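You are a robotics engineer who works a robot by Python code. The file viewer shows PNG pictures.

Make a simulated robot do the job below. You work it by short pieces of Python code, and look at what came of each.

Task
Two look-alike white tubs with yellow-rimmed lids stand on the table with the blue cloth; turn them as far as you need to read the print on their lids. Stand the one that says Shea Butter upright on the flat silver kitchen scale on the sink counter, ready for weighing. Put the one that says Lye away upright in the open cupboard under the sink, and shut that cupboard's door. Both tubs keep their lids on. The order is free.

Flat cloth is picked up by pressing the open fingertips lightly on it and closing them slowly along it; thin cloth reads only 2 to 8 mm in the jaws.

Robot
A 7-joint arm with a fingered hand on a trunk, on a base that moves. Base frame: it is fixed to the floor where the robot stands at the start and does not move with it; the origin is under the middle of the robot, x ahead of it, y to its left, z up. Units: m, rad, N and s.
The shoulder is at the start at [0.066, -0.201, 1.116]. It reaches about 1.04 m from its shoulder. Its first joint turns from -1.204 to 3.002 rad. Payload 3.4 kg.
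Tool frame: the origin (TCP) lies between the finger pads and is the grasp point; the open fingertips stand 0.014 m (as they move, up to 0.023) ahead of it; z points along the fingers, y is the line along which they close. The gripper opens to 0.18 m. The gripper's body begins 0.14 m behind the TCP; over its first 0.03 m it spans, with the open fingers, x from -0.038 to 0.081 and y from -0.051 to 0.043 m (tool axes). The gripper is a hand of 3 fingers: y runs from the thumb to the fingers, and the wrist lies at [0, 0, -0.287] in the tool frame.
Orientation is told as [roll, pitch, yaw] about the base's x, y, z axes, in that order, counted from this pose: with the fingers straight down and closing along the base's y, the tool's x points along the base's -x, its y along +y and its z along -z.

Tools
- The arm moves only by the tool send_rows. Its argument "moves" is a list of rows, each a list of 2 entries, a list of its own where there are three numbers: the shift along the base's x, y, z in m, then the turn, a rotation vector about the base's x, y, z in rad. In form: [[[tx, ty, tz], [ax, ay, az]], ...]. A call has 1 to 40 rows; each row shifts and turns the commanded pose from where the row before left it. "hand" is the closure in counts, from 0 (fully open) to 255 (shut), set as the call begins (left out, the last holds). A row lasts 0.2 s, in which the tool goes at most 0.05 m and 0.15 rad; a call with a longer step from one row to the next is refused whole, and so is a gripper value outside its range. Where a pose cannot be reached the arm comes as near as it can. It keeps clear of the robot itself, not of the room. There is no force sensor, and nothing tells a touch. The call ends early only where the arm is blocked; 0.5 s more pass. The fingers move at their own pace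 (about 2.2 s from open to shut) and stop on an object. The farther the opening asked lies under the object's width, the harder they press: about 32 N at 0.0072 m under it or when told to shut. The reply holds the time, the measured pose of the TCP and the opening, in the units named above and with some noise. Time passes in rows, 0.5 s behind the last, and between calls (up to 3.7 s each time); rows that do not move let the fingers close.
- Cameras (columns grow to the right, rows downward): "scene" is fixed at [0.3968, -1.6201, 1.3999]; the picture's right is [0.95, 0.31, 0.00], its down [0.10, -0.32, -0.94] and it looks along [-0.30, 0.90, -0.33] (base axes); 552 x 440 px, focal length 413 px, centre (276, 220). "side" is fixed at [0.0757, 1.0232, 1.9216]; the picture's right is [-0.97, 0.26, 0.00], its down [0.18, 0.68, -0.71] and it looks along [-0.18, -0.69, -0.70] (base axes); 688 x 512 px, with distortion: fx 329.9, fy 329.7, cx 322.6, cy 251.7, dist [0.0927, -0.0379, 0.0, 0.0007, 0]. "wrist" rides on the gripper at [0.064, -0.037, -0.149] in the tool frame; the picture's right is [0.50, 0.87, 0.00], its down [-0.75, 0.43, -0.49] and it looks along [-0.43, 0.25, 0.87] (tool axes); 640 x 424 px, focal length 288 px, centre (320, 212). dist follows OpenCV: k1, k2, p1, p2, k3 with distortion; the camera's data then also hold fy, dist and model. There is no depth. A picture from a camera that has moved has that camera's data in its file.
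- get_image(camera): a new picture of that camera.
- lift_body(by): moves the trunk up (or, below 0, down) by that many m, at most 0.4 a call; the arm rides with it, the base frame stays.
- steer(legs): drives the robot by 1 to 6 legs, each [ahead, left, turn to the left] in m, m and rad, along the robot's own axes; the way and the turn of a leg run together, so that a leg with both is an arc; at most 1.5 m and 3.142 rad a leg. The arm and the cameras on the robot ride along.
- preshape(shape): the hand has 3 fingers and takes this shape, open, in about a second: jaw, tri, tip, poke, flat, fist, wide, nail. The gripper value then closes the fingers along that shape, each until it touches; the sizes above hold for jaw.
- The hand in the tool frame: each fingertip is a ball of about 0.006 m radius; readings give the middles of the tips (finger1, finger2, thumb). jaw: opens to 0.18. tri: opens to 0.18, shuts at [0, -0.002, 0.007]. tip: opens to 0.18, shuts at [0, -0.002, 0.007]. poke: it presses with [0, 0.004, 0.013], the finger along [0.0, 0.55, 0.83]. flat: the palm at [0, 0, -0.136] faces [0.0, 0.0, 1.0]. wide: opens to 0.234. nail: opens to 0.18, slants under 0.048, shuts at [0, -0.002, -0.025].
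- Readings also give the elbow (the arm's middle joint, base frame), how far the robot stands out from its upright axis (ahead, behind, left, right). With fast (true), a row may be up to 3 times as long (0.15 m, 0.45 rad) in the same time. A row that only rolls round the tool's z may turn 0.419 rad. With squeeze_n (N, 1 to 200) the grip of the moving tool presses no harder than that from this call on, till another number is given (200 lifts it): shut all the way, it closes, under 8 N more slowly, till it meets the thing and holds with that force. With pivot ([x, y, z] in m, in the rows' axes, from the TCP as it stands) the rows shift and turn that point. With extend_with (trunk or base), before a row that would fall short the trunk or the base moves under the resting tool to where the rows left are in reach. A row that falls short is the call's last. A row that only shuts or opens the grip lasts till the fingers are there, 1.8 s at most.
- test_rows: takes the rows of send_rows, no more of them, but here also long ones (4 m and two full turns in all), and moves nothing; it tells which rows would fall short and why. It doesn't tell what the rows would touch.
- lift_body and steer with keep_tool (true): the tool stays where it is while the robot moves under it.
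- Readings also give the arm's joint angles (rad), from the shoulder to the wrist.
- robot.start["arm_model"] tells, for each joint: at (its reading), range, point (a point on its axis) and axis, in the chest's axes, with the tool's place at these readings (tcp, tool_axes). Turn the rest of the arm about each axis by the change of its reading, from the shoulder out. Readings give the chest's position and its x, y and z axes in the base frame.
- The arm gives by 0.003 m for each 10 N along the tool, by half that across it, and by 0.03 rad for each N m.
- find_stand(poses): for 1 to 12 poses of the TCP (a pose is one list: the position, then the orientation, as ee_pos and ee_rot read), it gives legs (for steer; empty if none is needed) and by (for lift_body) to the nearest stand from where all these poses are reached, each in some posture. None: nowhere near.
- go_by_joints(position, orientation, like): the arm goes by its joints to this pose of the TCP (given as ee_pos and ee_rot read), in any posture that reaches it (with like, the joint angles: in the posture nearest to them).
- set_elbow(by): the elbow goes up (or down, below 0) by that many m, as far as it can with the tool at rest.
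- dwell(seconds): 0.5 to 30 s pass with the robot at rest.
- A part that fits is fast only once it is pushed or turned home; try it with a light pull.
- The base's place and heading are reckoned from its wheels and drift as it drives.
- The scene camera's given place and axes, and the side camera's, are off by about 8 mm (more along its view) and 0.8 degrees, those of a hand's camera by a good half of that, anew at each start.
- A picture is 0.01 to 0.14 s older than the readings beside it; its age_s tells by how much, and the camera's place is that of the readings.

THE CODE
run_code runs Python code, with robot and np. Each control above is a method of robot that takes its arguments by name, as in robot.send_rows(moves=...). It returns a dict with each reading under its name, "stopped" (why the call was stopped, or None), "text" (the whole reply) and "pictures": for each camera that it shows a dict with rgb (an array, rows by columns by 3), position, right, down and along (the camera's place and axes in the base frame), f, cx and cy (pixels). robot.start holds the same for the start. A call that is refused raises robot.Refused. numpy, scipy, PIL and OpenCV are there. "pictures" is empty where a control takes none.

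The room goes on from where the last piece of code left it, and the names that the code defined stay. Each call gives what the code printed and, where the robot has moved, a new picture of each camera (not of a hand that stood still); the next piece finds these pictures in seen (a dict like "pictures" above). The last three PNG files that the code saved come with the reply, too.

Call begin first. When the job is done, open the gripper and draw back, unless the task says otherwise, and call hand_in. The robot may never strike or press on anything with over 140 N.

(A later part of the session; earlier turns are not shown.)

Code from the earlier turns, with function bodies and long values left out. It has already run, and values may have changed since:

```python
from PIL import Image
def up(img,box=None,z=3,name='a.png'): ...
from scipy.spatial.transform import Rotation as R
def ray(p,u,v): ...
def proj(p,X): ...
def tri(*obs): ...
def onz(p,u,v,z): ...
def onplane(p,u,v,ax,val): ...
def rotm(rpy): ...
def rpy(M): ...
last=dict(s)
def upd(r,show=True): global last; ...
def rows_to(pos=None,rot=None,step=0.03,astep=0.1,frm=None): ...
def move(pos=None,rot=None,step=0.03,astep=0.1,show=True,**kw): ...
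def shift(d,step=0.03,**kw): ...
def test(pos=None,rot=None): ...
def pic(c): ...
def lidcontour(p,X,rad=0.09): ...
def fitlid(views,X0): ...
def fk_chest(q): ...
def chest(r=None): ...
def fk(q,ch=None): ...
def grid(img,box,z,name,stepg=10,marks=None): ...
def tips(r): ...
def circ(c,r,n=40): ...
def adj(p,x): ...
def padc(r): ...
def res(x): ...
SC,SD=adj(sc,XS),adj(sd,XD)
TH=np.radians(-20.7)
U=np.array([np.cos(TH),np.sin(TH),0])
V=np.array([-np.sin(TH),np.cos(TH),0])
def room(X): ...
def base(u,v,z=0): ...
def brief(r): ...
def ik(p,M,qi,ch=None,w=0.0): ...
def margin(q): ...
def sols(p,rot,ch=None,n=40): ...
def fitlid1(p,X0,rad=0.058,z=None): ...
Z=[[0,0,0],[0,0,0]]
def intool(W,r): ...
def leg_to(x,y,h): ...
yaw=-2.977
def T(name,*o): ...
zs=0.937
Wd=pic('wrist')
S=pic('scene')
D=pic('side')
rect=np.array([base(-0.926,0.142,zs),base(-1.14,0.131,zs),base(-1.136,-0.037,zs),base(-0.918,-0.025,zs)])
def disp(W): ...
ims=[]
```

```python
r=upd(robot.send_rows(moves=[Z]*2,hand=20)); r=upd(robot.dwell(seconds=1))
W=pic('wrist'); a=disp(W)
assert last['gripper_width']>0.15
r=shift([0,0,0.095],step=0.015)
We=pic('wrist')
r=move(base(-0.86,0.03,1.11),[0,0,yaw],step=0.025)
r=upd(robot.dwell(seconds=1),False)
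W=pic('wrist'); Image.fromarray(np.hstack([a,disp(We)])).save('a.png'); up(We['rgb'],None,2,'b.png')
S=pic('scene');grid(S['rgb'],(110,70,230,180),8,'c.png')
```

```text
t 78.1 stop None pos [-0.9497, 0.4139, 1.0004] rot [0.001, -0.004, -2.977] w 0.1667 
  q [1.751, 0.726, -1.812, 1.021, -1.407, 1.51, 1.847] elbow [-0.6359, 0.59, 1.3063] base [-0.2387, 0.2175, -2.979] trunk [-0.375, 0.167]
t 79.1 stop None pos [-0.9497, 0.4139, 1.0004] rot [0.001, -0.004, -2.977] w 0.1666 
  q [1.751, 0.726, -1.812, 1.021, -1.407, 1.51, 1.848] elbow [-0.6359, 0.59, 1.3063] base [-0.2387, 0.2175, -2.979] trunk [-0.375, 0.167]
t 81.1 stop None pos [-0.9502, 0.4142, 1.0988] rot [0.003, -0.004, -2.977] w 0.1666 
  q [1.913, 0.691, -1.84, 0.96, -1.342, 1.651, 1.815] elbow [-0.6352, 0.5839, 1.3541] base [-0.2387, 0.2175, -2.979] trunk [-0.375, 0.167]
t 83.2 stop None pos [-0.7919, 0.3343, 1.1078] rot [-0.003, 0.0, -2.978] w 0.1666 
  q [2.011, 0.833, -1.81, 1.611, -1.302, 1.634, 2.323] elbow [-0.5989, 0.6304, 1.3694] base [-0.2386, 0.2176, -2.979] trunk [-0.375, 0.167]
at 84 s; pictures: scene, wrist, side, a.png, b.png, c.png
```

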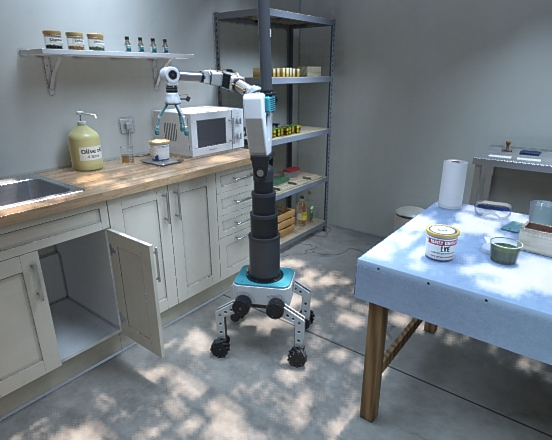

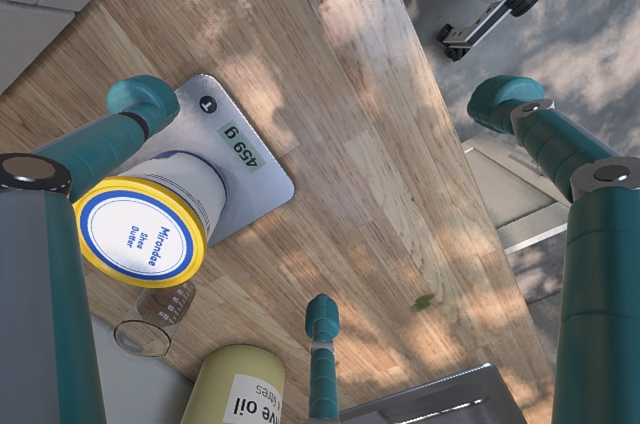

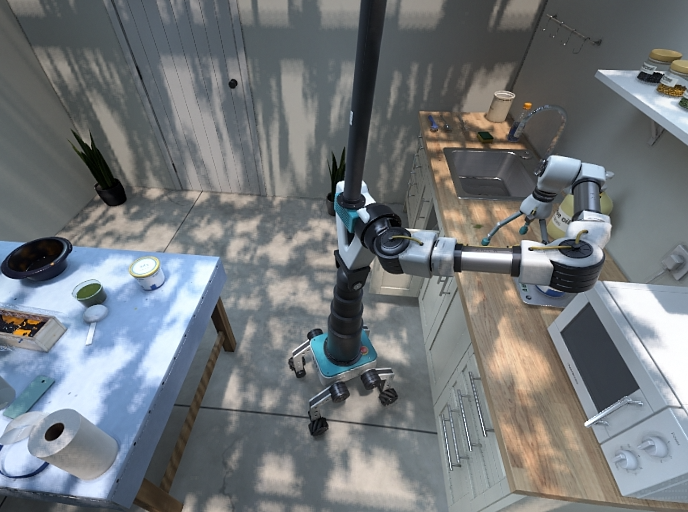

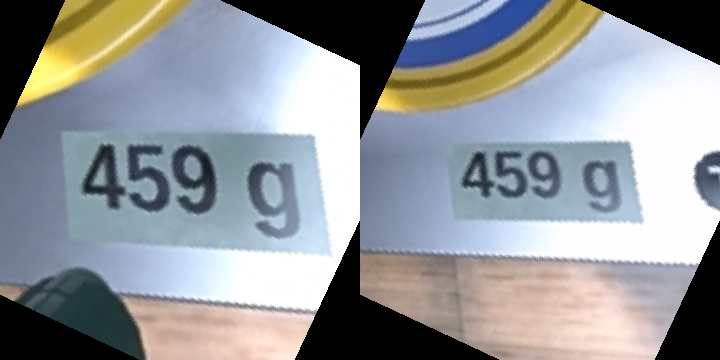

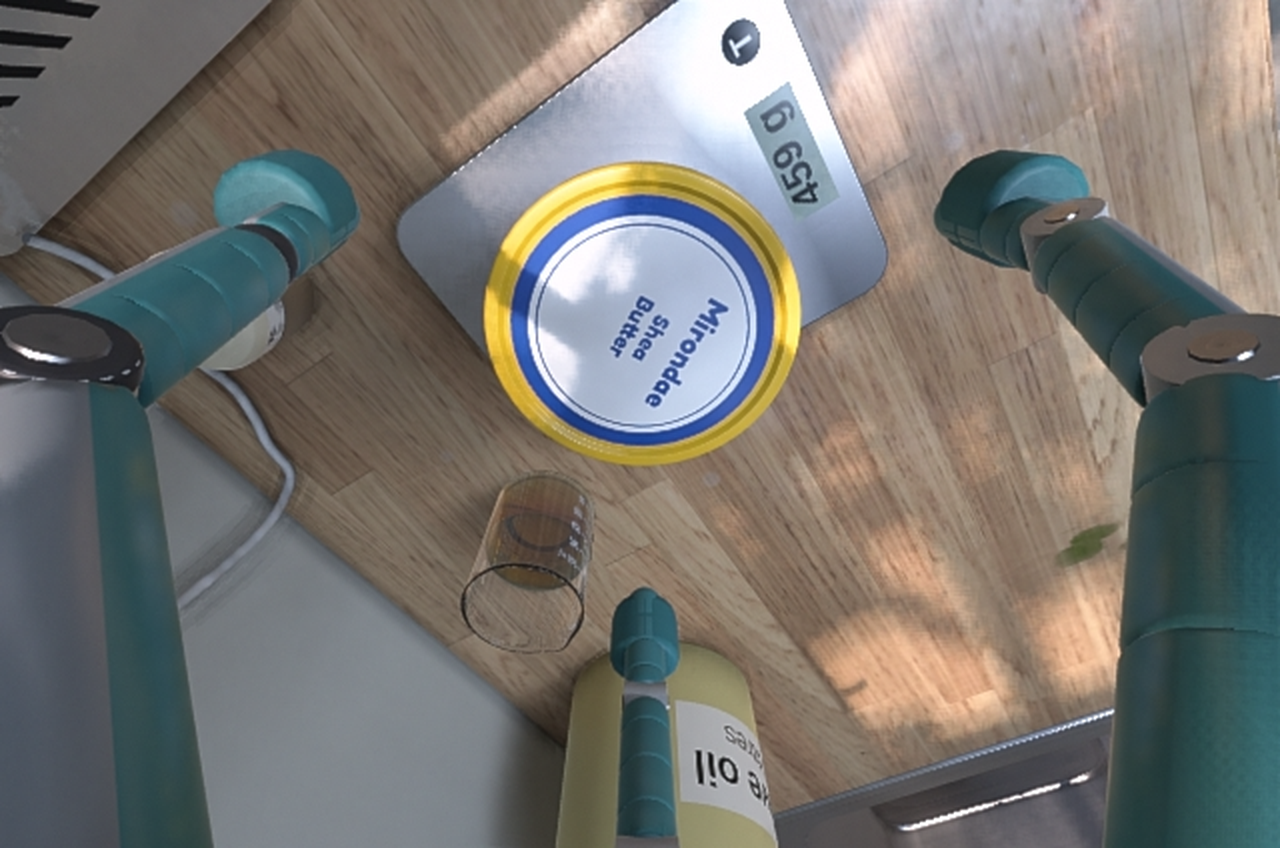

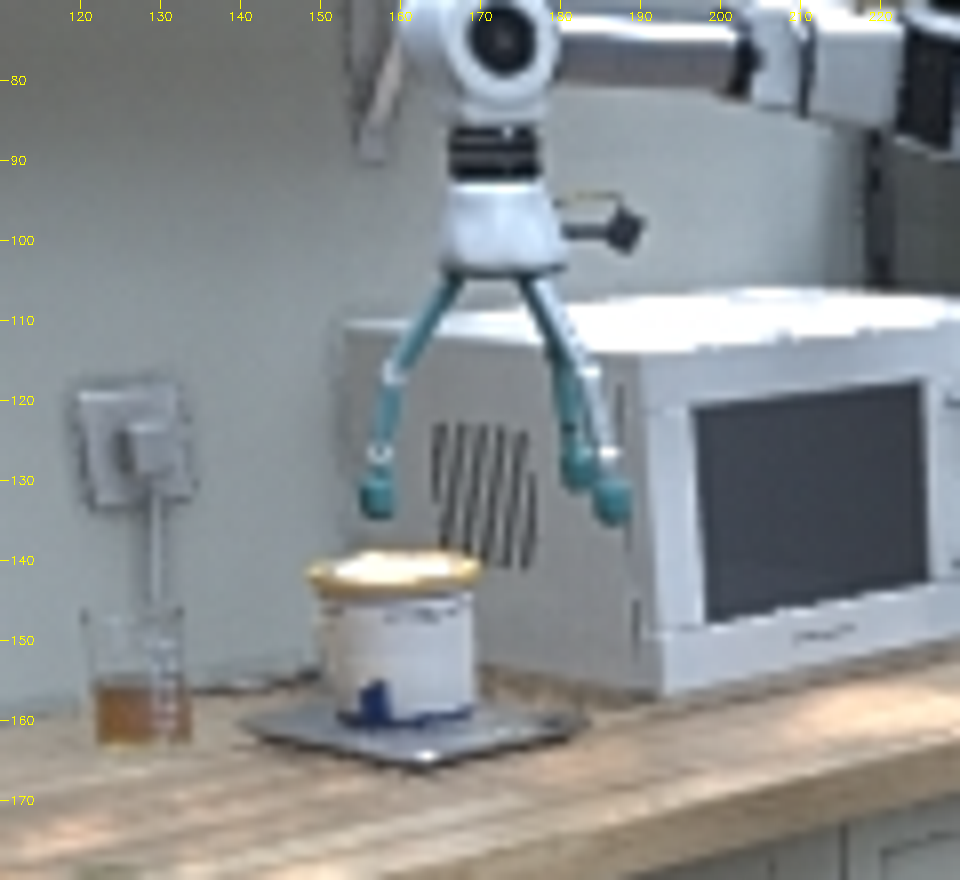

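```python
HC=TH+np.pi   # heading that faces the counter
def goto(u,v,h=None):
    b=base(u,v); lg=leg_to(b[0],b[1],last['robot x, y, heading'][2] if h is None else h)
    legs=[]
    if np.hypot(lg[0],lg[1])>0.005: legs.append([float(lg[0]),float(lg[1]),0.])
    if abs(lg[2])>0.005: legs.append([0.,0.,float(lg[2])])
    r=upd(robot.steer(legs=legs)); print('  room base',room([*r['robot x, y, heading'][:2],0])[:2],'hdg room',np.degrees(r['robot x, y, heading'][2]-TH),'tcp',room(r['ee_pos']),r['stands out'])
    return r
r=goto(-0.13,0.10,HC)
r=goto(-0.07,-0.05)
def basepts(r):
    x,y,h=r['robot x, y, heading']; c,s_=np.cos(h),np.sin(h)
    return np.array([[x+c*a-s_*b,y+s_*a+c*b,0.055] for a in(.2,-.2) for b in(.17,-.17)])
S=pic('scene');D=pic('side')
grid(S['rgb'],(120,220,420,440),4,'a.png',stepg=20,marks=proj(SC,basepts(last)))
grid(D['rgb'],(180,200,450,440),4,'b.png',stepg=20,marks=proj(SD,basepts(last)))
```

```text
t 88.1 stop None pos [-0.5028, 0.5179, 1.1087] rot [-0.001, 0.002, 2.777] w 0.1666 
  q [2.007, 0.841, -1.81, 1.611, -1.302, 1.634, 2.316] elbow [-0.1887, 0.6781, 1.3679] base [-0.0881, 0.1392, 2.778] trunk [-0.369, 0.173]
  room base [-0.1316  0.0991] hdg room 179.8676754873427 tcp [-0.6534  0.3067  1.1087] [0.621, 0.279, 0.268, 0.552]
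t 90.5 stop None pos [-0.4917, 0.3795, 1.1036] rot [0.013, 0.004, 2.775] w 0.1666 
  q [2.007, 0.836, -1.81, 1.609, -1.302, 1.635, 2.321] elbow [-0.1837, 0.523, 1.3677] base [-0.0782, -0.0191, 2.776] trunk [-0.369, 0.173]
  room base [-0.0664 -0.0455] hdg room 179.75308392831653 tcp [-0.5941  0.1812  1.1036] [0.623, 0.28, 0.254, 0.571]
at 91 s; pictures: scene, wrist, side, a.png, b.png
```

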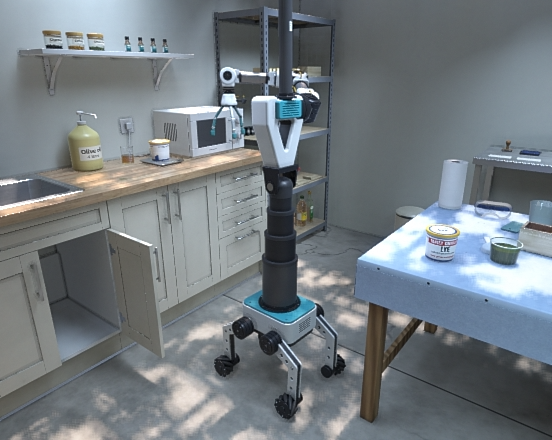

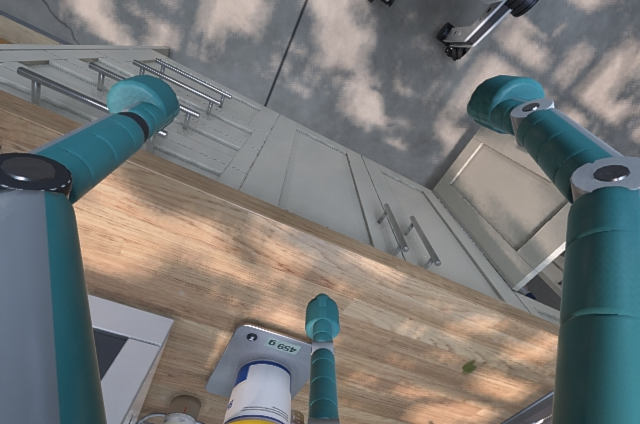

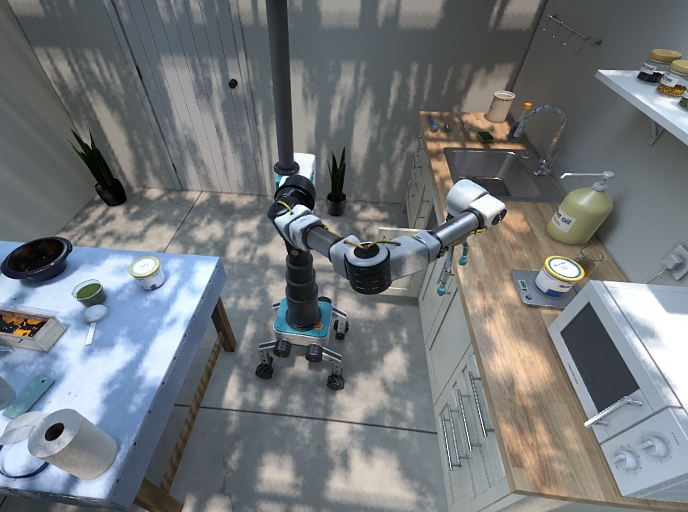

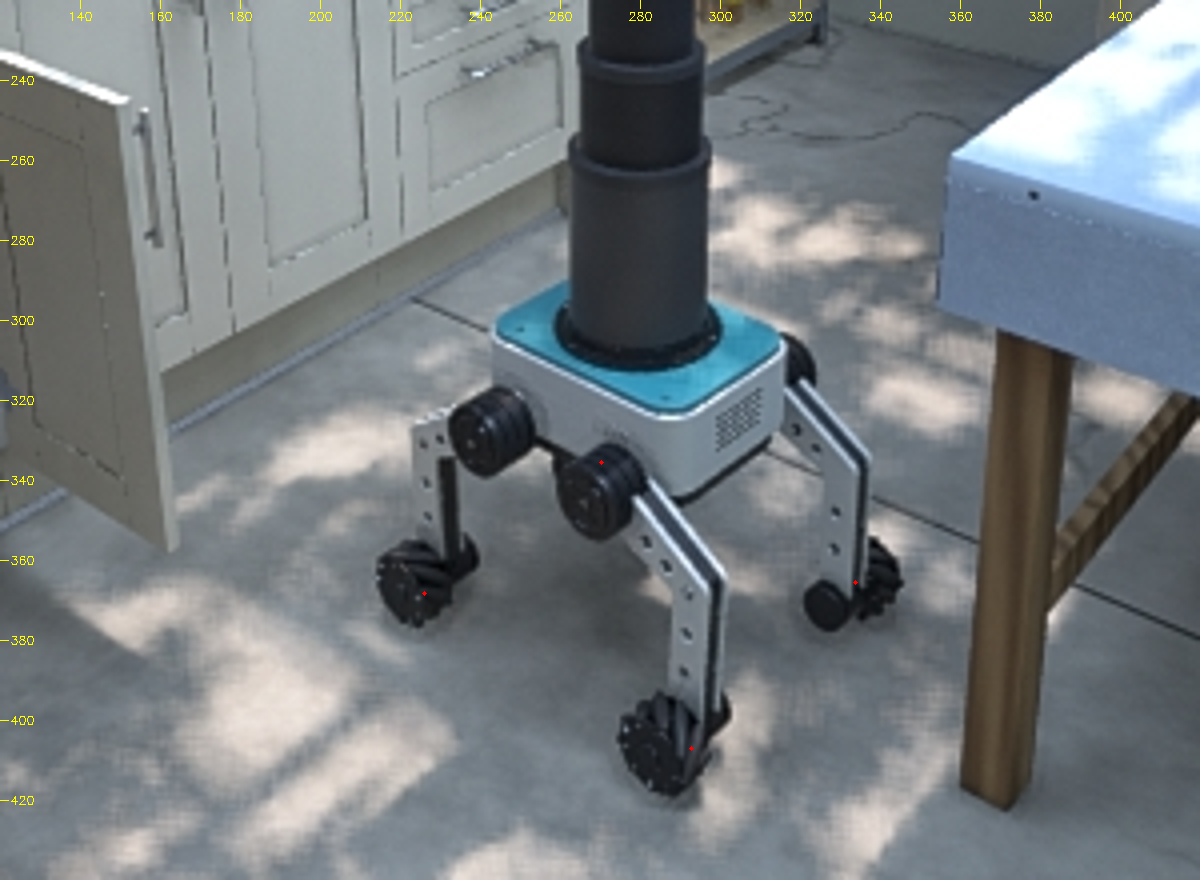

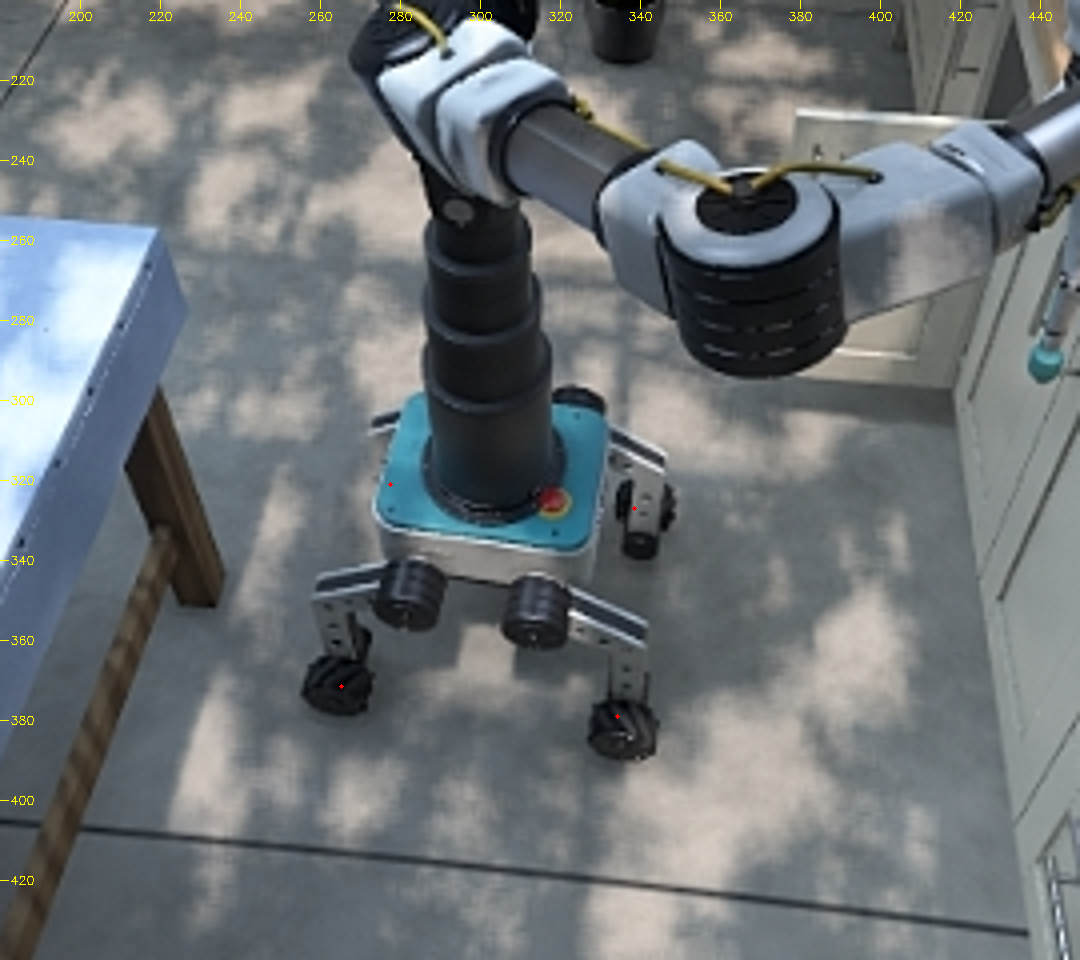

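```python
print('plant',room(onz(SD,336,213,0)),'wall',room(onz(SD,290,199,0)),'plant2',room(onz(SD,115,203,0)))
r=goto(-0.06,-0.50)
r=upd(robot.dwell(seconds=1.5),False); Wf=pic('wrist')
r=goto(-0.06,-0.90)
r=upd(robot.dwell(seconds=1.5),False); Wh=pic('wrist')
up(Wf['rgb'],None,2,'a.png');up(Wh['rgb'],None,2,'b.png')
```

```text
plant [-0.1555 -1.4655  0.    ] wall [ 0.3066 -1.6323  0.    ] plant2 [ 1.8939 -1.367   0.    ]
t 94.3 stop None pos [-0.6539, -0.0749, 1.1084] rot [-0.009, 0.005, 2.775] w 0.1666 
  q [2.005, 0.852, -1.81, 1.609, -1.302, 1.635, 2.307] elbow [-0.3338, 0.0888, 1.3648] base [-0.2369, -0.4549, 2.778] trunk [-0.369, 0.173]
  room base [-0.0608 -0.5093] hdg room 179.8676754873427 tcp [-0.5852 -0.3012  1.1084] [0.621, 0.278, 0.26, 0.544]
t 99.2 stop None pos [-0.7886, -0.4314, 1.1074] rot [-0.001, 0.005, 2.782] w 0.1666 
  q [2.007, 0.836, -1.81, 1.609, -1.3, 1.637, 2.321] elbow [-0.4772, -0.2726, 1.3717] base [-0.3688, -0.8072, 2.786] trunk [-0.369, 0.173]
  room base [-0.0597 -0.8855] hdg room 180.32604172344736 tcp [-0.5852 -0.6823  1.1074] [0.622, 0.274, 0.262, 0.551]
at 101 s; pictures: scene, wrist, side, a.png, b.png
```

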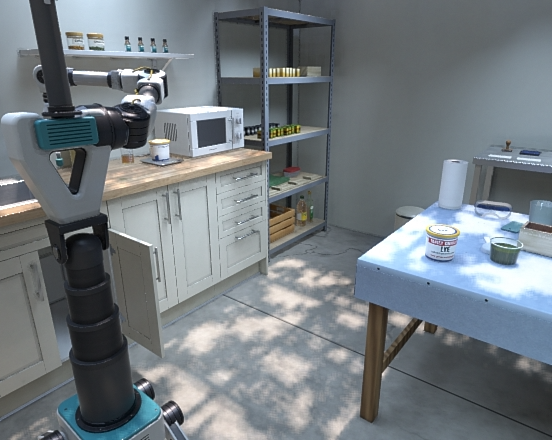

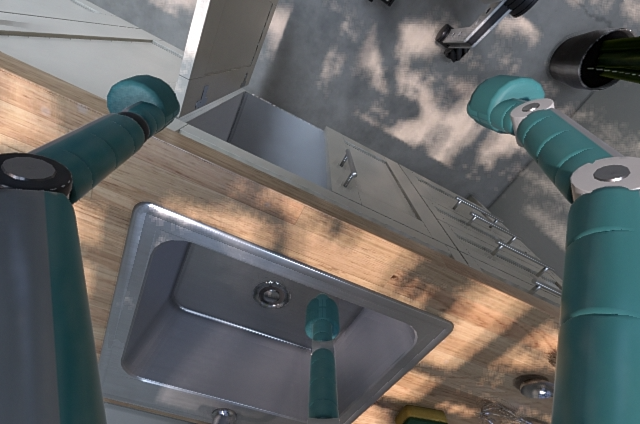

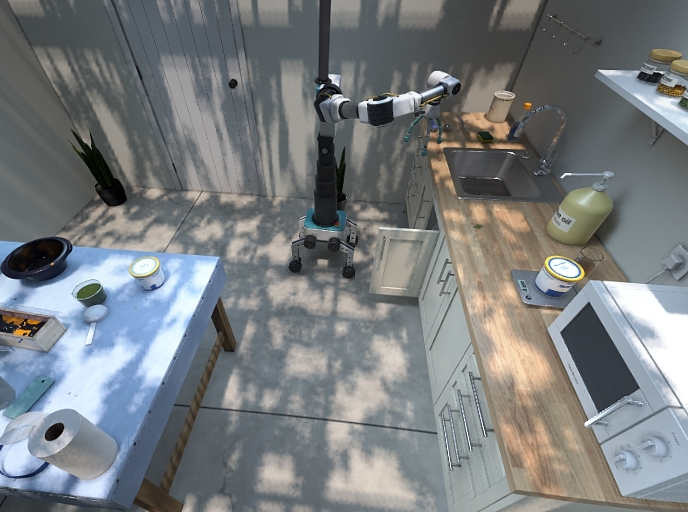

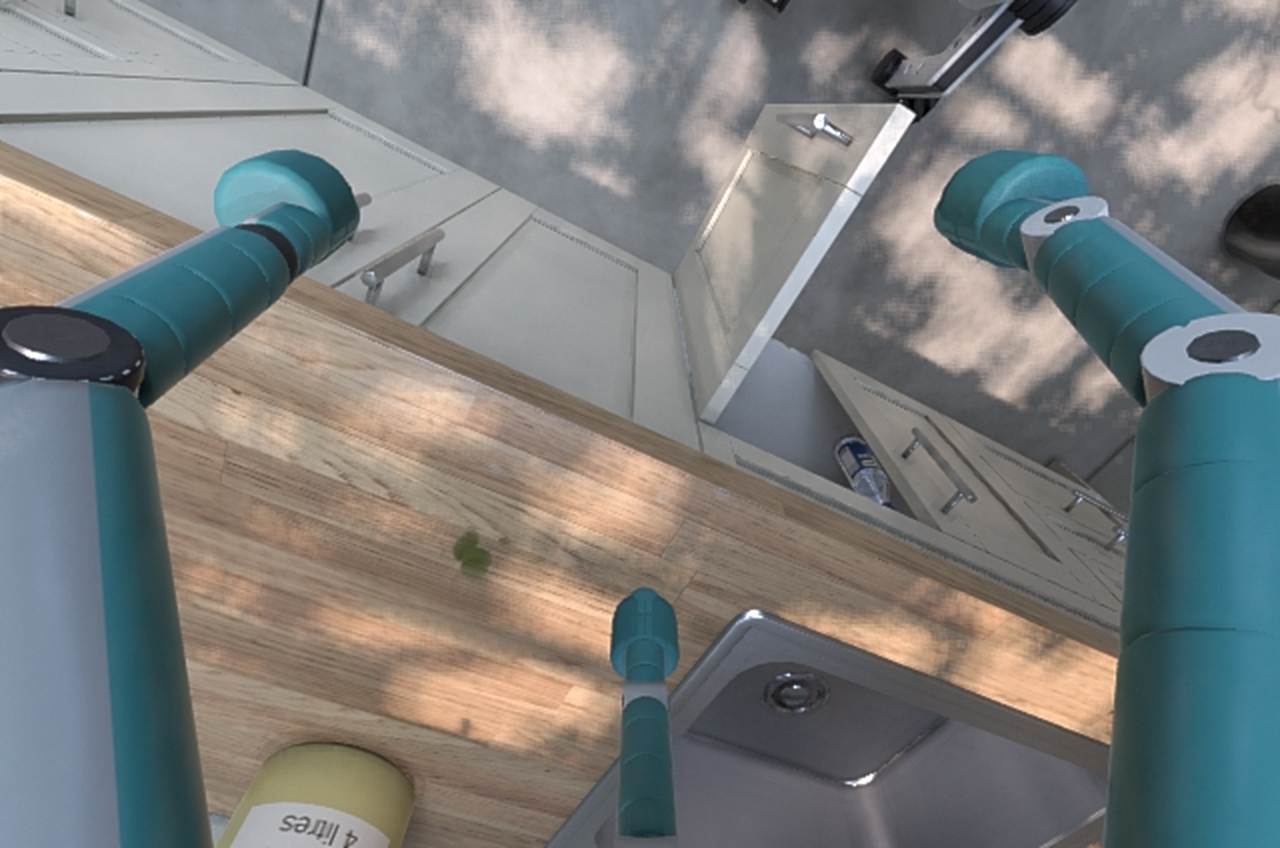

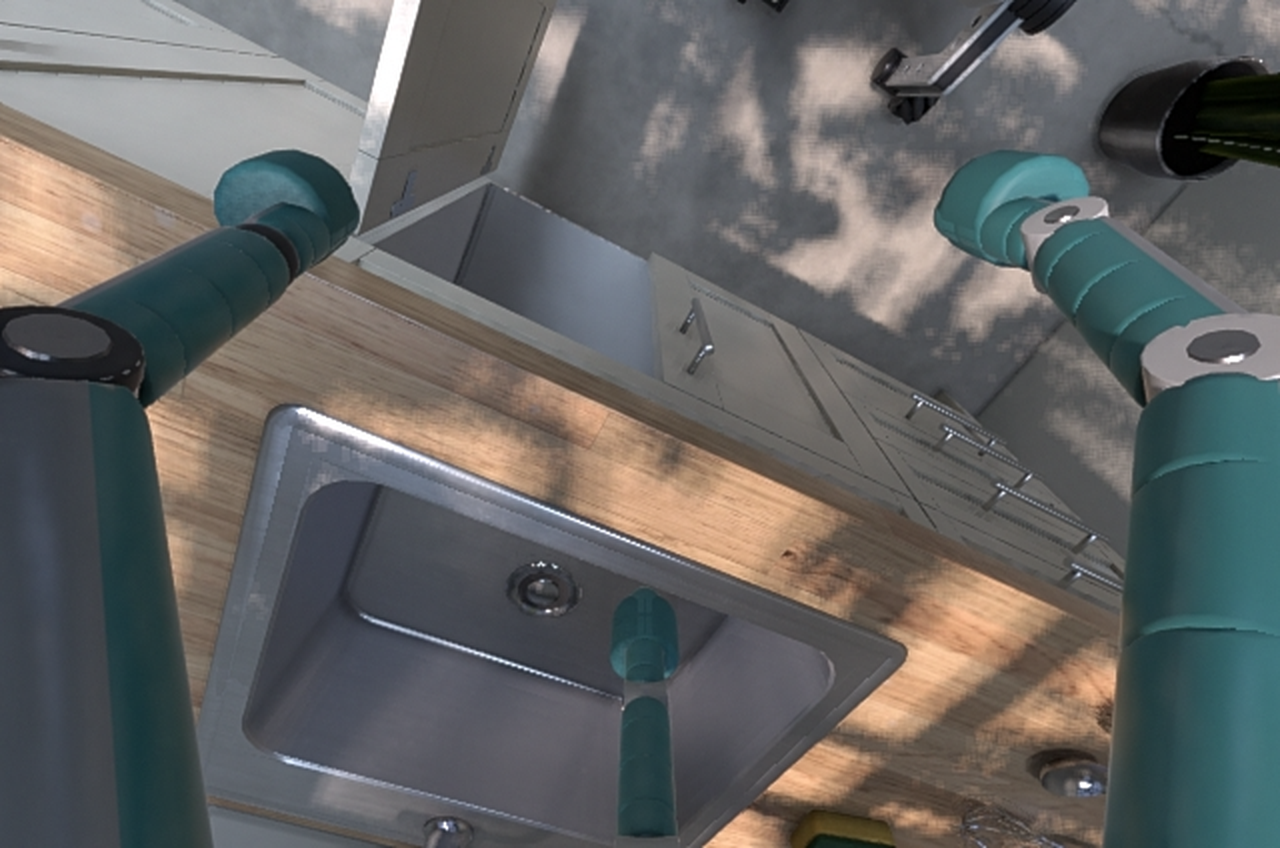

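```python
def T2(name,*o,z=2):
    X,e=tri(*[(p,u/z,v/z) for p,u,v in o]); print(name,room(X),e); return X
T2('drain',(Wf,796,691),(Wh,543,589))
T2('sink corner',(Wf,749,610),(Wh,282,406))
T2('left door bottom corner',(Wf,814,350),(Wh,652,254))
T2('left handle top',(Wf,974,500),(Wh,711,349))
T2('left handle bot',(Wf,915,430),(Wh,696,300))
print('door top outer',room(onz(Wf,897/2,105/2,0.73)),room(onz(Wf,914/2,114/2,0.73)),'hinge',room(onz(Wf,700/2,417/2,0.73)),room(onz(Wf,714/2,424/2,0.73)))
r=move(base(-0.52,-0.69,1.1),[0,0,HC],step=0.03)
print(test(base(-0.52,-0.69,0.66),[0,0,HC])['text'])
r=move(base(-0.52,-0.69,0.68),[0,0,HC],step=0.03)
def armroom():
    p,M,pts=fk(last['joint angles']); print('  sh',room(pts[1]),'el',room(pts[3]),'wr',room(pts[5]),'tcp',room(last['ee_pos']))
armroom()
```

```text
drain [-1.0252 -0.8012  0.7469] [0.0009 0.0009]
sink corner [-0.794  -0.5278  0.9176] [0.0014 0.0014]
left door bottom corner [-0.7285 -0.7917  0.1562] [0.0019 0.0019]
left handle top [-0.6821 -0.8212  0.697 ] [0.0033 0.0033]
left handle bot [-0.6827 -0.8208  0.5274] [0.0032 0.0032]
door top outer [-0.4229 -0.4471  0.73  ] [-0.4209 -0.4633  0.73  ] hinge [-0.741  -0.4644  0.73  ] [-0.7407 -0.4816  0.73  ]
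t 102.6 stop None pos [-0.732, -0.463, 1.1018] rot [-0.002, 0.002, 2.781] w 0.1666 
  q [2.023, 0.918, -1.787, 1.834, -1.297, 1.628, 2.47] elbow [-0.4446, -0.2583, 1.3665] base [-0.3648, -0.8057, 2.783] trunk [-0.369, 0.173]
every row is in reach
fingertips at the last pose, as now bent (base frame): [[-0.673, -0.531, 0.649], [-0.819, -0.477, 0.65], [-0.698, -0.379, 0.651]]
every row is in reach
fingertips at the last pose, as now bent (base frame): [[-0.673, -0.531, 0.649], [-0.819, -0.477, 0.65], [-0.698, -0.379, 0.651]]
t 106.2 stop None pos [-0.7282, -0.462, 0.6798] rot [-0.002, 0.002, 2.781] w 0.1666 
  q [1.372, 0.752, -2.046, 1.583, -1.787, 0.956, 2.515] elbow [-0.5088, -0.2853, 1.179] base [-0.3648, -0.8057, 2.783] trunk [-0.369, 0.173]
  sh [-0.0873 -0.6858  1.2614] el [-0.3776 -0.4446  1.1798] wr [-0.5168 -0.6956  0.9676] tcp [-0.5179 -0.6896  0.6798]
at 106 s; pictures: scene, wrist, side
```

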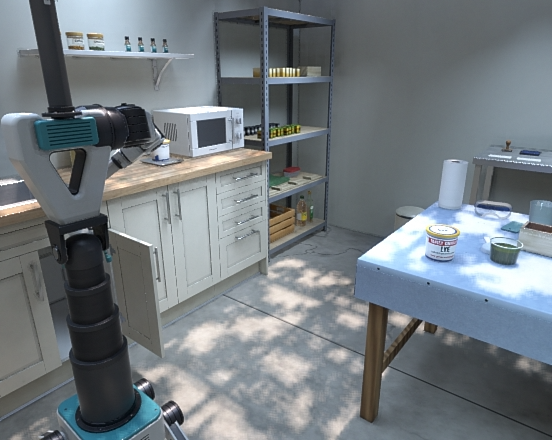

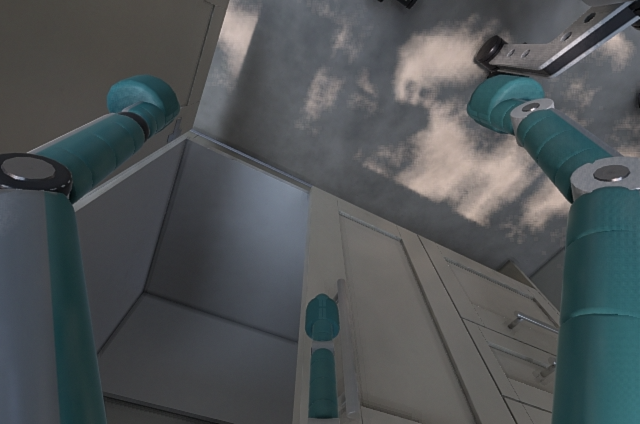

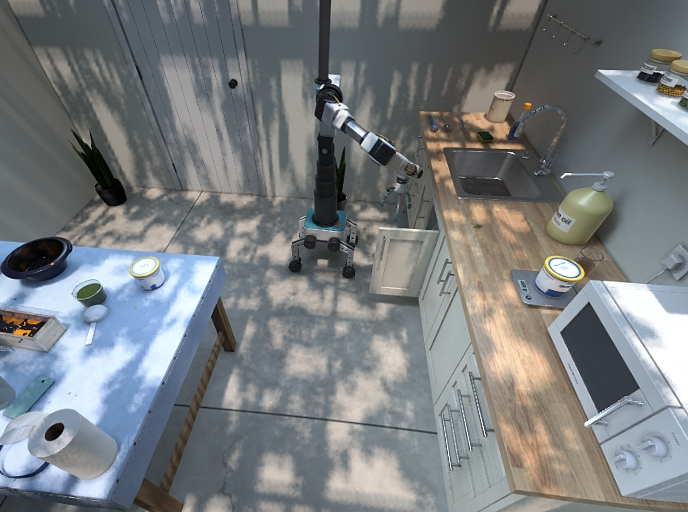

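```python
Wi=seen['wrist']
def chest_at(u,v,h,lift):
    b=base(u,v); Rz=R.from_euler('z',h).as_matrix()
    pitch=0.158-0.88*lift
    return b+Rz@np.array([0.047-0.27*lift,-0.008,1.118+lift]), Rz@R.from_euler('y',pitch).as_matrix()
ch=chest_at(-0.15,-0.88,HC,-0.22)
for yw in (0,-0.52):
  print('yaw',yw)
  for m,q,e in sorted(sols(base(-0.89,-0.64,0.26),[0,0,HC+yw],ch,n=70),key=lambda a:a[2][2]):
    if m>0.05 and e[2]<0.8: print('  ',round(m,2),q.round(2),room(e).round(2),room(fk(q,ch)[2][4]).round(2))
```

```text
yaw 0
   0.42 [ 1.01  0.02 -0.15  0.84  0.11 -1.49 -1.47] [-0.53 -0.67  0.61] [-0.64 -0.68  0.57]
   0.1 [ 1.02 -0.08  0.54  0.9   2.76  1.48  1.21] [-0.53 -0.69  0.61] [-0.64 -0.66  0.57]
   0.53 [ 1.01  0.15 -0.44  0.9   0.39 -1.48 -1.33] [-0.53 -0.63  0.61] [-0.64 -0.65  0.57]
   0.16 [ 1.1  -0.24  0.91  0.97  2.43  1.41  1.03] [-0.55 -0.74  0.63] [-0.65 -0.7   0.59]
   0.19 [ 1.11 -0.21  0.48  0.71 -0.47 -1.39 -1.72] [-0.56 -0.74  0.64] [-0.66 -0.74  0.59]
   0.2 [ 1.09  0.28 -0.38  0.71 -2.67  1.39  1.59] [-0.55 -0.58  0.64] [-0.65 -0.57  0.59]
   0.09 [ 1.18 -0.31  1.14  1.    2.25  1.33  0.94] [-0.56 -0.77  0.65] [-0.66 -0.72  0.6 ]
   0.68 [ 1.15  0.39 -1.05  1.01  0.89 -1.33 -1.07] [-0.55 -0.56  0.65] [-0.65 -0.58  0.6 ]
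   0.71 [ 1.19  0.42 -1.15  1.02  0.97 -1.29 -1.03] [-0.55 -0.55  0.66] [-0.66 -0.58  0.61]
   0.72 [ 1.19  0.42 -1.16  1.02  0.98 -1.29 -1.03] [-0.55 -0.55  0.66] [-0.66 -0.58  0.61]
   0.51 [ 1.18  0.37 -0.75  0.66 -2.36  1.3   1.68] [-0.56 -0.56  0.66] [-0.67 -0.55  0.61]
   0.12 [ 1.21 -0.28  0.85  0.66 -0.79 -1.3  -1.8 ] [-0.57 -0.76  0.66] [-0.68 -0.76  0.61]
   0.51 [ 1.18  0.37 -0.75  0.66 -2.35  1.3   1.68] [-0.56 -0.56  0.66] [-0.67 -0.55  0.61]
   0.11 [ 1.23 -0.29  0.92  0.65 -0.85 -1.28 -1.82] [-0.58 -0.76  0.67] [-0.68 -0.76  0.62]
   0.77 [ 1.25  0.45 -1.28  1.03  1.07 -1.24 -0.99] [-0.56 -0.54  0.68] [-0.66 -0.57  0.63]
   0.1 [ 1.27 -0.31  1.04  0.64 -0.96 -1.25 -1.84] [-0.58 -0.77  0.68] [-0.69 -0.76  0.62]
   0.8 [ 1.28  0.46 -1.37  1.04  1.12 -1.21 -0.97] [-0.57 -0.53  0.69] [-0.67 -0.57  0.63]
   0.59 [ 1.28  0.41 -1.09  0.63 -2.06  1.21  1.73] [-0.57 -0.55  0.69] [-0.68 -0.54  0.63]
   0.59 [ 1.28  0.41 -1.11  0.63 -2.05  1.2   1.74] [-0.57 -0.55  0.69] [-0.68 -0.54  0.63]
   0.59 [ 1.28  0.41 -1.12  0.62 -2.04  1.2   1.74] [-0.57 -0.55  0.69] [-0.68 -0.54  0.63]
   0.59 [ 1.3   0.42 -1.18  0.62 -2.    1.19  1.74] [-0.58 -0.55  0.69] [-0.68 -0.54  0.64]
   0.58 [ 1.33  0.42 -1.27  0.61 -1.92  1.16  1.75] [-0.58 -0.55  0.7 ] [-0.68 -0.53  0.64]
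   0.85 [ 1.34  0.47 -1.48  1.04  1.2  -1.16 -0.95] [-0.57 -0.53  0.7 ] [-0.67 -0.56  0.64]
   0.57 [ 1.36  0.43 -1.38  0.61 -1.82  1.13  1.76] [-0.58 -0.55  0.71] [-0.69 -0.53  0.65]
   0.57 [ 1.37  0.43 -1.42  0.61 -1.78  1.12  1.76] [-0.59 -0.55  0.71] [-0.69 -0.53  0.65]
   0.57 [ 1.38  0.43 -1.46  0.61 -1.76  1.11  1.76] [-0.59 -0.55  0.71] [-0.69 -0.53  0.66]
   0.57 [ 1.39  0.43 -1.47  0.61 -1.75  1.1   1.76] [-0.59 -0.55  0.71] [-0.69 -0.53  0.66]
   0.57 [ 1.4   0.43 -1.52  0.61 -1.71  1.09  1.77] [-0.59 -0.55  0.72] [-0.69 -0.53  0.66]
   0.57 [ 1.4   0.43 -1.52  0.61 -1.71  1.09  1.77] [-0.59 -0.55  0.72] [-0.69 -0.53  0.66]
   0.88 [ 1.4   0.48 -1.61  1.05  1.29 -1.1  -0.92] [-0.58 -0.53  0.72] [-0.68 -0.56  0.66]
   0.57 [ 1.53  0.41 -1.95  0.61 -1.32  0.97  1.76] [-0.61 -0.55  0.74] [-0.71 -0.54  0.68]
   0.1 [ 1.66 -0.3   2.18  1.06  1.46  0.86  0.77] [-0.63 -0.77  0.78] [-0.72 -0.72  0.71]
   0.17 [ 1.74 -0.23  2.38  1.05  1.25  0.75  0.81] [-0.64 -0.74  0.8 ] [-0.73 -0.71  0.72]
yaw -0.52
   0.54 [ 1.02  0.21 -0.56  0.93  0.5  -1.46 -0.75] [-0.53 -0.61  0.61] [-0.64 -0.63  0.57]
   0.28 [ 1.05 -0.12  0.2   0.77 -0.21 -1.45 -1.1 ] [-0.54 -0.72  0.62] [-0.65 -0.72  0.58]
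   0.58 [ 1.06  0.29 -0.75  0.96  0.66 -1.42 -0.66] [-0.54 -0.59  0.62] [-0.64 -0.61  0.58]
   0.6 [ 1.07  0.31 -0.81  0.97  0.71 -1.41 -0.64] [-0.54 -0.58  0.63] [-0.65 -0.61  0.59]
   0.6 [ 1.08  0.32 -0.82  0.97  0.72 -1.4  -0.63] [-0.54 -0.58  0.63] [-0.65 -0.6   0.59]
   0.22 [ 1.09 -0.18  0.38  0.73 -0.38 -1.42 -1.16] [-0.55 -0.73  0.63] [-0.66 -0.73  0.58]
   0.62 [ 1.09  0.34 -0.88  0.98  0.76 -1.39 -0.61] [-0.54 -0.57  0.63] [-0.65 -0.6   0.59]
   0.21 [ 1.1  -0.19  0.43  0.72 -0.42 -1.4  -1.18] [-0.55 -0.74  0.63] [-0.66 -0.74  0.59]
   0.62 [ 1.1   0.34 -0.88  0.98  0.77 -1.39 -0.61] [-0.54 -0.57  0.64] [-0.65 -0.6   0.59]
   0.64 [ 1.12  0.36 -0.94  0.99  0.82 -1.37 -0.58] [-0.54 -0.57  0.64] [-0.65 -0.59  0.6 ]
   0.11 [ 1.17 -0.3   1.1   1.    2.28  1.35  1.48] [-0.56 -0.76  0.65] [-0.66 -0.72  0.6 ]
   0.32 [ 1.12  0.32 -0.53  0.69 -2.54  1.36  2.15] [-0.55 -0.57  0.65] [-0.66 -0.56  0.6 ]
   0.34 [ 1.13  0.32 -0.55  0.69 -2.53  1.35  2.16] [-0.55 -0.57  0.65] [-0.66 -0.56  0.6 ]
   0.72 [ 1.19  0.42 -1.15  1.02  0.97 -1.29 -0.51] [-0.55 -0.55  0.66] [-0.66 -0.58  0.61]
   0.61 [ 1.22  0.39 -0.88  0.65 -2.24  1.27  2.23] [-0.57 -0.55  0.67] [-0.67 -0.54  0.62]
   0.78 [ 1.26  0.45 -1.32  1.03  1.09 -1.23 -0.46] [-0.56 -0.54  0.68] [-0.66 -0.57  0.63]
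   0.78 [ 1.26  0.45 -1.32  1.03  1.09 -1.23 -0.46] [-0.56 -0.54  0.68] [-0.66 -0.57  0.63]
   0.79 [ 1.27  0.46 -1.34  1.03  1.1  -1.22 -0.46] [-0.56 -0.54  0.68] [-0.66 -0.57  0.63]
   0.59 [ 1.28  0.41 -1.09  0.63 -2.06  1.21  2.25] [-0.57 -0.55  0.69] [-0.68 -0.54  0.63]
   0.08 [ 1.32 -0.32  1.22  0.62 -1.11 -1.2  -1.34] [-0.59 -0.77  0.69] [-0.69 -0.77  0.64]
   0.59 [ 1.3   0.42 -1.16  0.62 -2.01  1.19  2.26] [-0.58 -0.55  0.69] [-0.68 -0.54  0.64]
   0.58 [ 1.31  0.42 -1.22  0.62 -1.96  1.17  2.27] [-0.58 -0.55  0.7 ] [-0.68 -0.54  0.64]
   0.88 [ 1.38  0.48 -1.58  1.05  1.27 -1.12 -0.41] [-0.58 -0.53  0.71] [-0.68 -0.56  0.65]
   0.88 [ 1.41  0.48 -1.63  1.05  1.3  -1.09 -0.4 ] [-0.58 -0.53  0.72] [-0.68 -0.56  0.66]
   0.81 [ 1.47  0.48 -1.75  1.06  1.39 -1.04 -0.38] [-0.59 -0.53  0.73] [-0.69 -0.56  0.67]
   0.66 [ 1.54  0.46 -1.91  1.06  1.5  -0.96 -0.37] [-0.6  -0.53  0.75] [-0.69 -0.57  0.68]
   0.05 [ 1.57 -0.35  1.98  1.06  1.63  0.96  1.29] [-0.62 -0.78  0.75] [-0.7  -0.74  0.69]
   0.43 [ 1.58  0.4  -2.14  0.62 -1.15  0.91  2.26] [-0.61 -0.55  0.75] [-0.71 -0.54  0.7 ]
   0.13 [ 1.61 -0.27  2.27  0.63 -2.07 -0.89 -1.34] [-0.63 -0.76  0.76] [-0.73 -0.76  0.7 ]
   0.43 [ 1.64  0.42 -2.14  1.06  1.68 -0.85 -0.37] [-0.62 -0.55  0.78] [-0.71 -0.58  0.71]
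   0.11 [ 1.67 -0.29  2.22  1.06  1.43  0.84  1.29] [-0.63 -0.76  0.78] [-0.72 -0.72  0.71]
   0.12 [ 1.68 -0.29  2.23  1.06  1.42  0.83  1.29] [-0.63 -0.76  0.78] [-0.72 -0.72  0.71]
   0.33 [ 1.68  0.39 -2.24  1.06  1.77 -0.8  -0.39] [-0.62 -0.56  0.79] [-0.71 -0.58  0.71]
   0.29 [ 1.7   0.37 -2.27  1.05  1.81 -0.79 -0.39] [-0.63 -0.56  0.79] [-0.71 -0.59  0.72]
   0.15 [ 1.72 -0.25  2.33  1.05  1.31  0.78  1.31] [-0.64 -0.75  0.79] [-0.72 -0.71  0.72]
at 106 s; pictures: none, as the robot has not moved
```

```python
r=goto(0.17,-0.97); r=upd(robot.dwell(seconds=1.5),False)
r=move(base(-0.48,-0.68,0.68),[0,0,HC],step=0.03); armroom()
r=upd(robot.lift_body(by=-0.2)); armroom(); print(r['text'])
```

```text
t 108.3 stop None pos [-0.5424, -0.6261, 0.6785] rot [0.003, 0.001, 2.78] w 0.1666 
  q [1.37, 0.754, -2.046, 1.585, -1.787, 0.955, 2.515] elbow [-0.3267, -0.4475, 1.1804] base [-0.1816, -0.9717, 2.783] trunk [-0.368, 0.174]
  room base [ 0.1736 -0.9732] hdg room 180.1541543849081 tcp [-0.2861 -0.7774  0.6785] [0.571, 0.29, 0.266, 0.536]
t 112.9 stop None pos [-0.6903, -0.4628, 0.6794] rot [0.005, -0.003, 2.772] w 0.1666 
  q [1.248, 0.552, -1.848, 0.702, -1.41, 1.042, 1.731] elbow [-0.3768, -0.4976, 1.1424] base [-0.1791, -0.9752, 2.783] trunk [-0.375, 0.167]
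  sh [ 0.1427 -0.7765  1.2685] el [-0.1781 -0.602   1.1431] wr [-0.4795 -0.683   0.97  ] tcp [-0.4821 -0.6769  0.6794]
t 116.2 stop None pos [-0.6889, -0.4645, 0.4812] rot [0.007, -0.001, 2.774] w 0.1666 
  q [1.358, 0.747, -1.607, 1.065, -1.705, 1.112, 1.936] elbow [-0.3707, -0.4337, 0.9338] base [-0.1791, -0.9752, 2.783] trunk [-0.175, 0.367]
  sh [ 0.0815 -0.7752  1.0632] el [-0.1933 -0.5385  0.9307] wr [-0.4779 -0.6822  0.7704] tcp [-0.4802 -0.678   0.4812]
t: 116.2
ee_pos: [-0.6889, -0.4645, 0.4812]
ee_rot: [0.007, -0.001, 2.774]
gripper_width: 0.1666
shape: tri
fingertips: [[0.0769, 0.044, 0.0077], [-0.079, 0.0448, 0.0082], [0.0004, -0.0891, 0.0071]]
joint angles: [1.358, 0.747, -1.607, 1.065, -1.705, 1.112, 1.936]
elbow: [-0.3707, -0.4337, 0.9338]
trunk travel left (down, up): [-0.175, 0.367]
robot x, y, heading: [-0.1791, -0.9752, 2.783]
stands out: [0.742, 0.289, 0.266, 0.512]
chest position: [-0.2493, -0.9422, 1.0669]
chest axes: [[-0.9111, 0.3387, -0.2348], [-0.3495, -0.9369, 0.0048], [-0.2183, 0.0864, 0.972]]
at 116 s; pictures: scene, wrist, side
```

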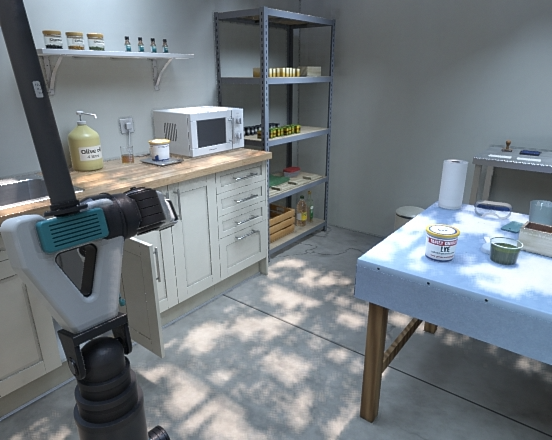

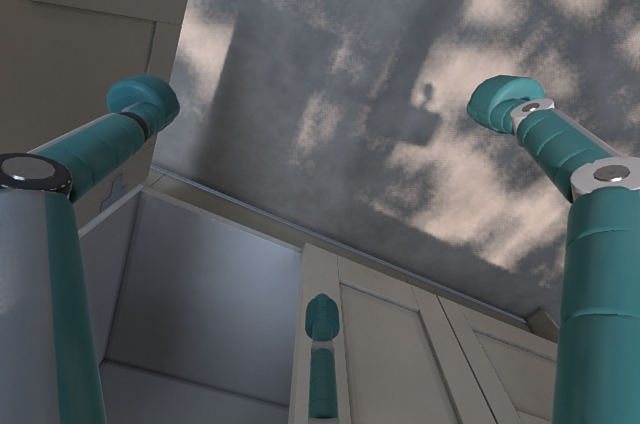

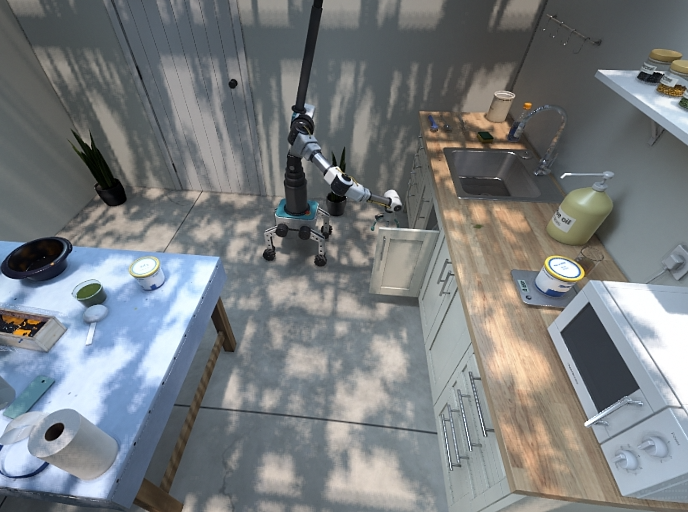

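```python
Wj=seen['wrist']
r=upd(robot.lift_body(by=-0.17)); armroom(); print(r['chest position'],r['chest axes'],r['stands out'])
r=upd(robot.dwell(seconds=1),False); Wk=pic('wrist')
# tilt the hand forward by 0.8 rad about the wrist
Mv=rotm([0,0,HC]); Mt=R.from_rotvec(V*0.8).as_matrix()@Mv
print(room(Mt[:,2]))
wp=base(-0.36,-0.67,0.58); tp=wp+0.287*Mt[:,2]; print(room(tp))
test(tp,rpy(Mt))
```

```text
t 119.0 stop None pos [-0.6885, -0.4657, 0.3107] rot [0.003, -0.001, 2.775] w 0.1666 
  q [1.361, 0.923, -1.157, 1.459, -2.005, 1.285, 2.082] elbow [-0.3543, -0.3856, 0.7189] base [-0.1792, -0.9752, 2.783] trunk [-0.005, 0.537]
  sh [-0.012  -0.7749  0.8885] el [-0.2027 -0.4871  0.7157] wr [-0.479  -0.683   0.6019] tcp [-0.4794 -0.679   0.3107]
[-0.3385, -0.9082, 0.898] [[-0.7827, 0.289, -0.5512], [-0.3495, -0.9369, 0.005], [-0.515, 0.1966, 0.8343]] [0.742, 0.288, 0.266, 0.573]
[-0.7174  0.     -0.6967]
[-0.5659 -0.67    0.38  ]
every row is in reach
fingertips at the last pose, as now bent (base frame): [[-0.737, -0.483, 0.318], [-0.838, -0.446, 0.43], [-0.739, -0.34, 0.375]]
at 120 s; pictures: scene, wrist, side
```

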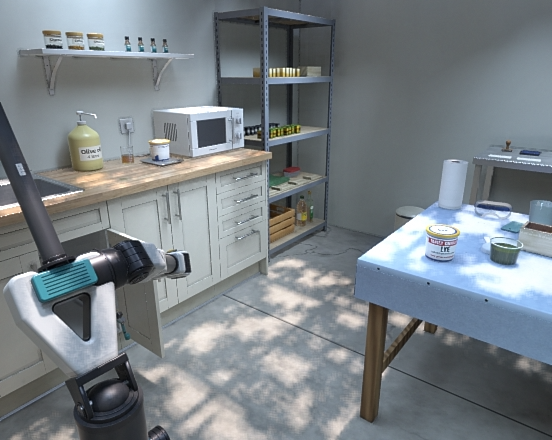

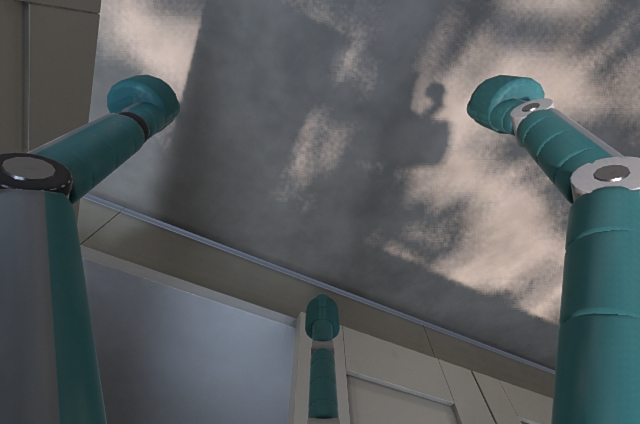

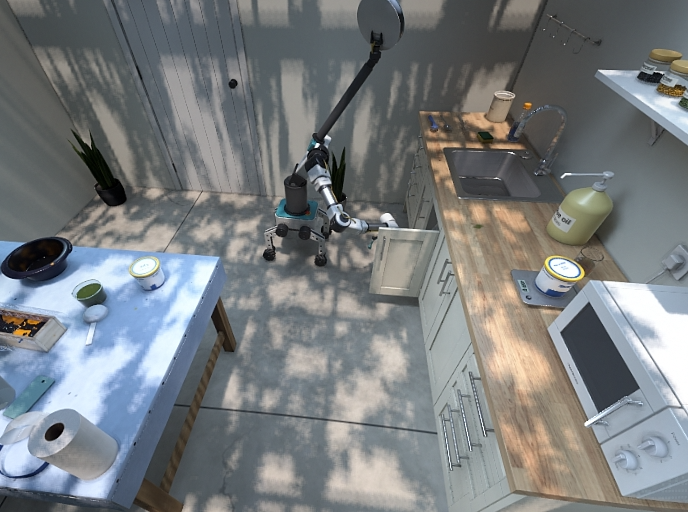

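```python
print('head',room(onplane(dict(SD,position=room(SD['position']),right=room(SD['right']),down=room(SD['down']),along=room(SD['along'])),403,25,1,-0.97)@np.array([U,V,[0,0,1]])))
r=move(tp,rpy(Mt),step=0.02,astep=0.08); armroom()
r=upd(robot.dwell(seconds=1),False); Wl=pic('wrist')
r=move(tp+base(-0.02,0.06,-0.08),rpy(Mt),step=0.02); armroom()
r=upd(robot.dwell(seconds=1),False); Wm=pic('wrist')
def bright(img,g=0.6): return (255*(img/255.)**g).astype(np.uint8)
up(bright(Wl['rgb']),None,2,'a.png');up(bright(Wm['rgb']),None,2,'b.png');up(bright(Wj['rgb']),None,2,'c.png')
```

```text
head [-0.4565 -0.97    1.5327]
t 122.5 stop None pos [-0.7666, -0.4264, 0.379] rot [-0.002, -0.801, 2.785] w 0.1666 
  q [1.101, 1.117, -0.997, 1.881, -2.806, 0.794, 2.649] elbow [-0.2695, -0.3707, 0.7312] base [-0.1791, -0.9752, 2.783] trunk [-0.005, 0.537]
  sh [-0.0116 -0.776   0.8898] el [-0.1248 -0.4427  0.731 ] wr [-0.3601 -0.6735  0.5842] tcp [-0.5664 -0.6698  0.379 ]
t 125.3 stop None pos [-0.7623, -0.3653, 0.3018] rot [-0.003, -0.8, 2.783] w 0.1666 
  q [0.93, 1.021, -0.84, 1.573, -2.773, 0.536, 2.454] elbow [-0.2624, -0.3932, 0.6903] base [-0.1791, -0.9752, 2.783] trunk [-0.005, 0.537]
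  sh [-0.0116 -0.7758  0.8898] el [-0.1095 -0.4609  0.689 ] wr [-0.3784 -0.6161  0.5055] tcp [-0.584  -0.6112  0.3018]
at 126 s; pictures: scene, wrist, side, a.png, b.png, c.png
```

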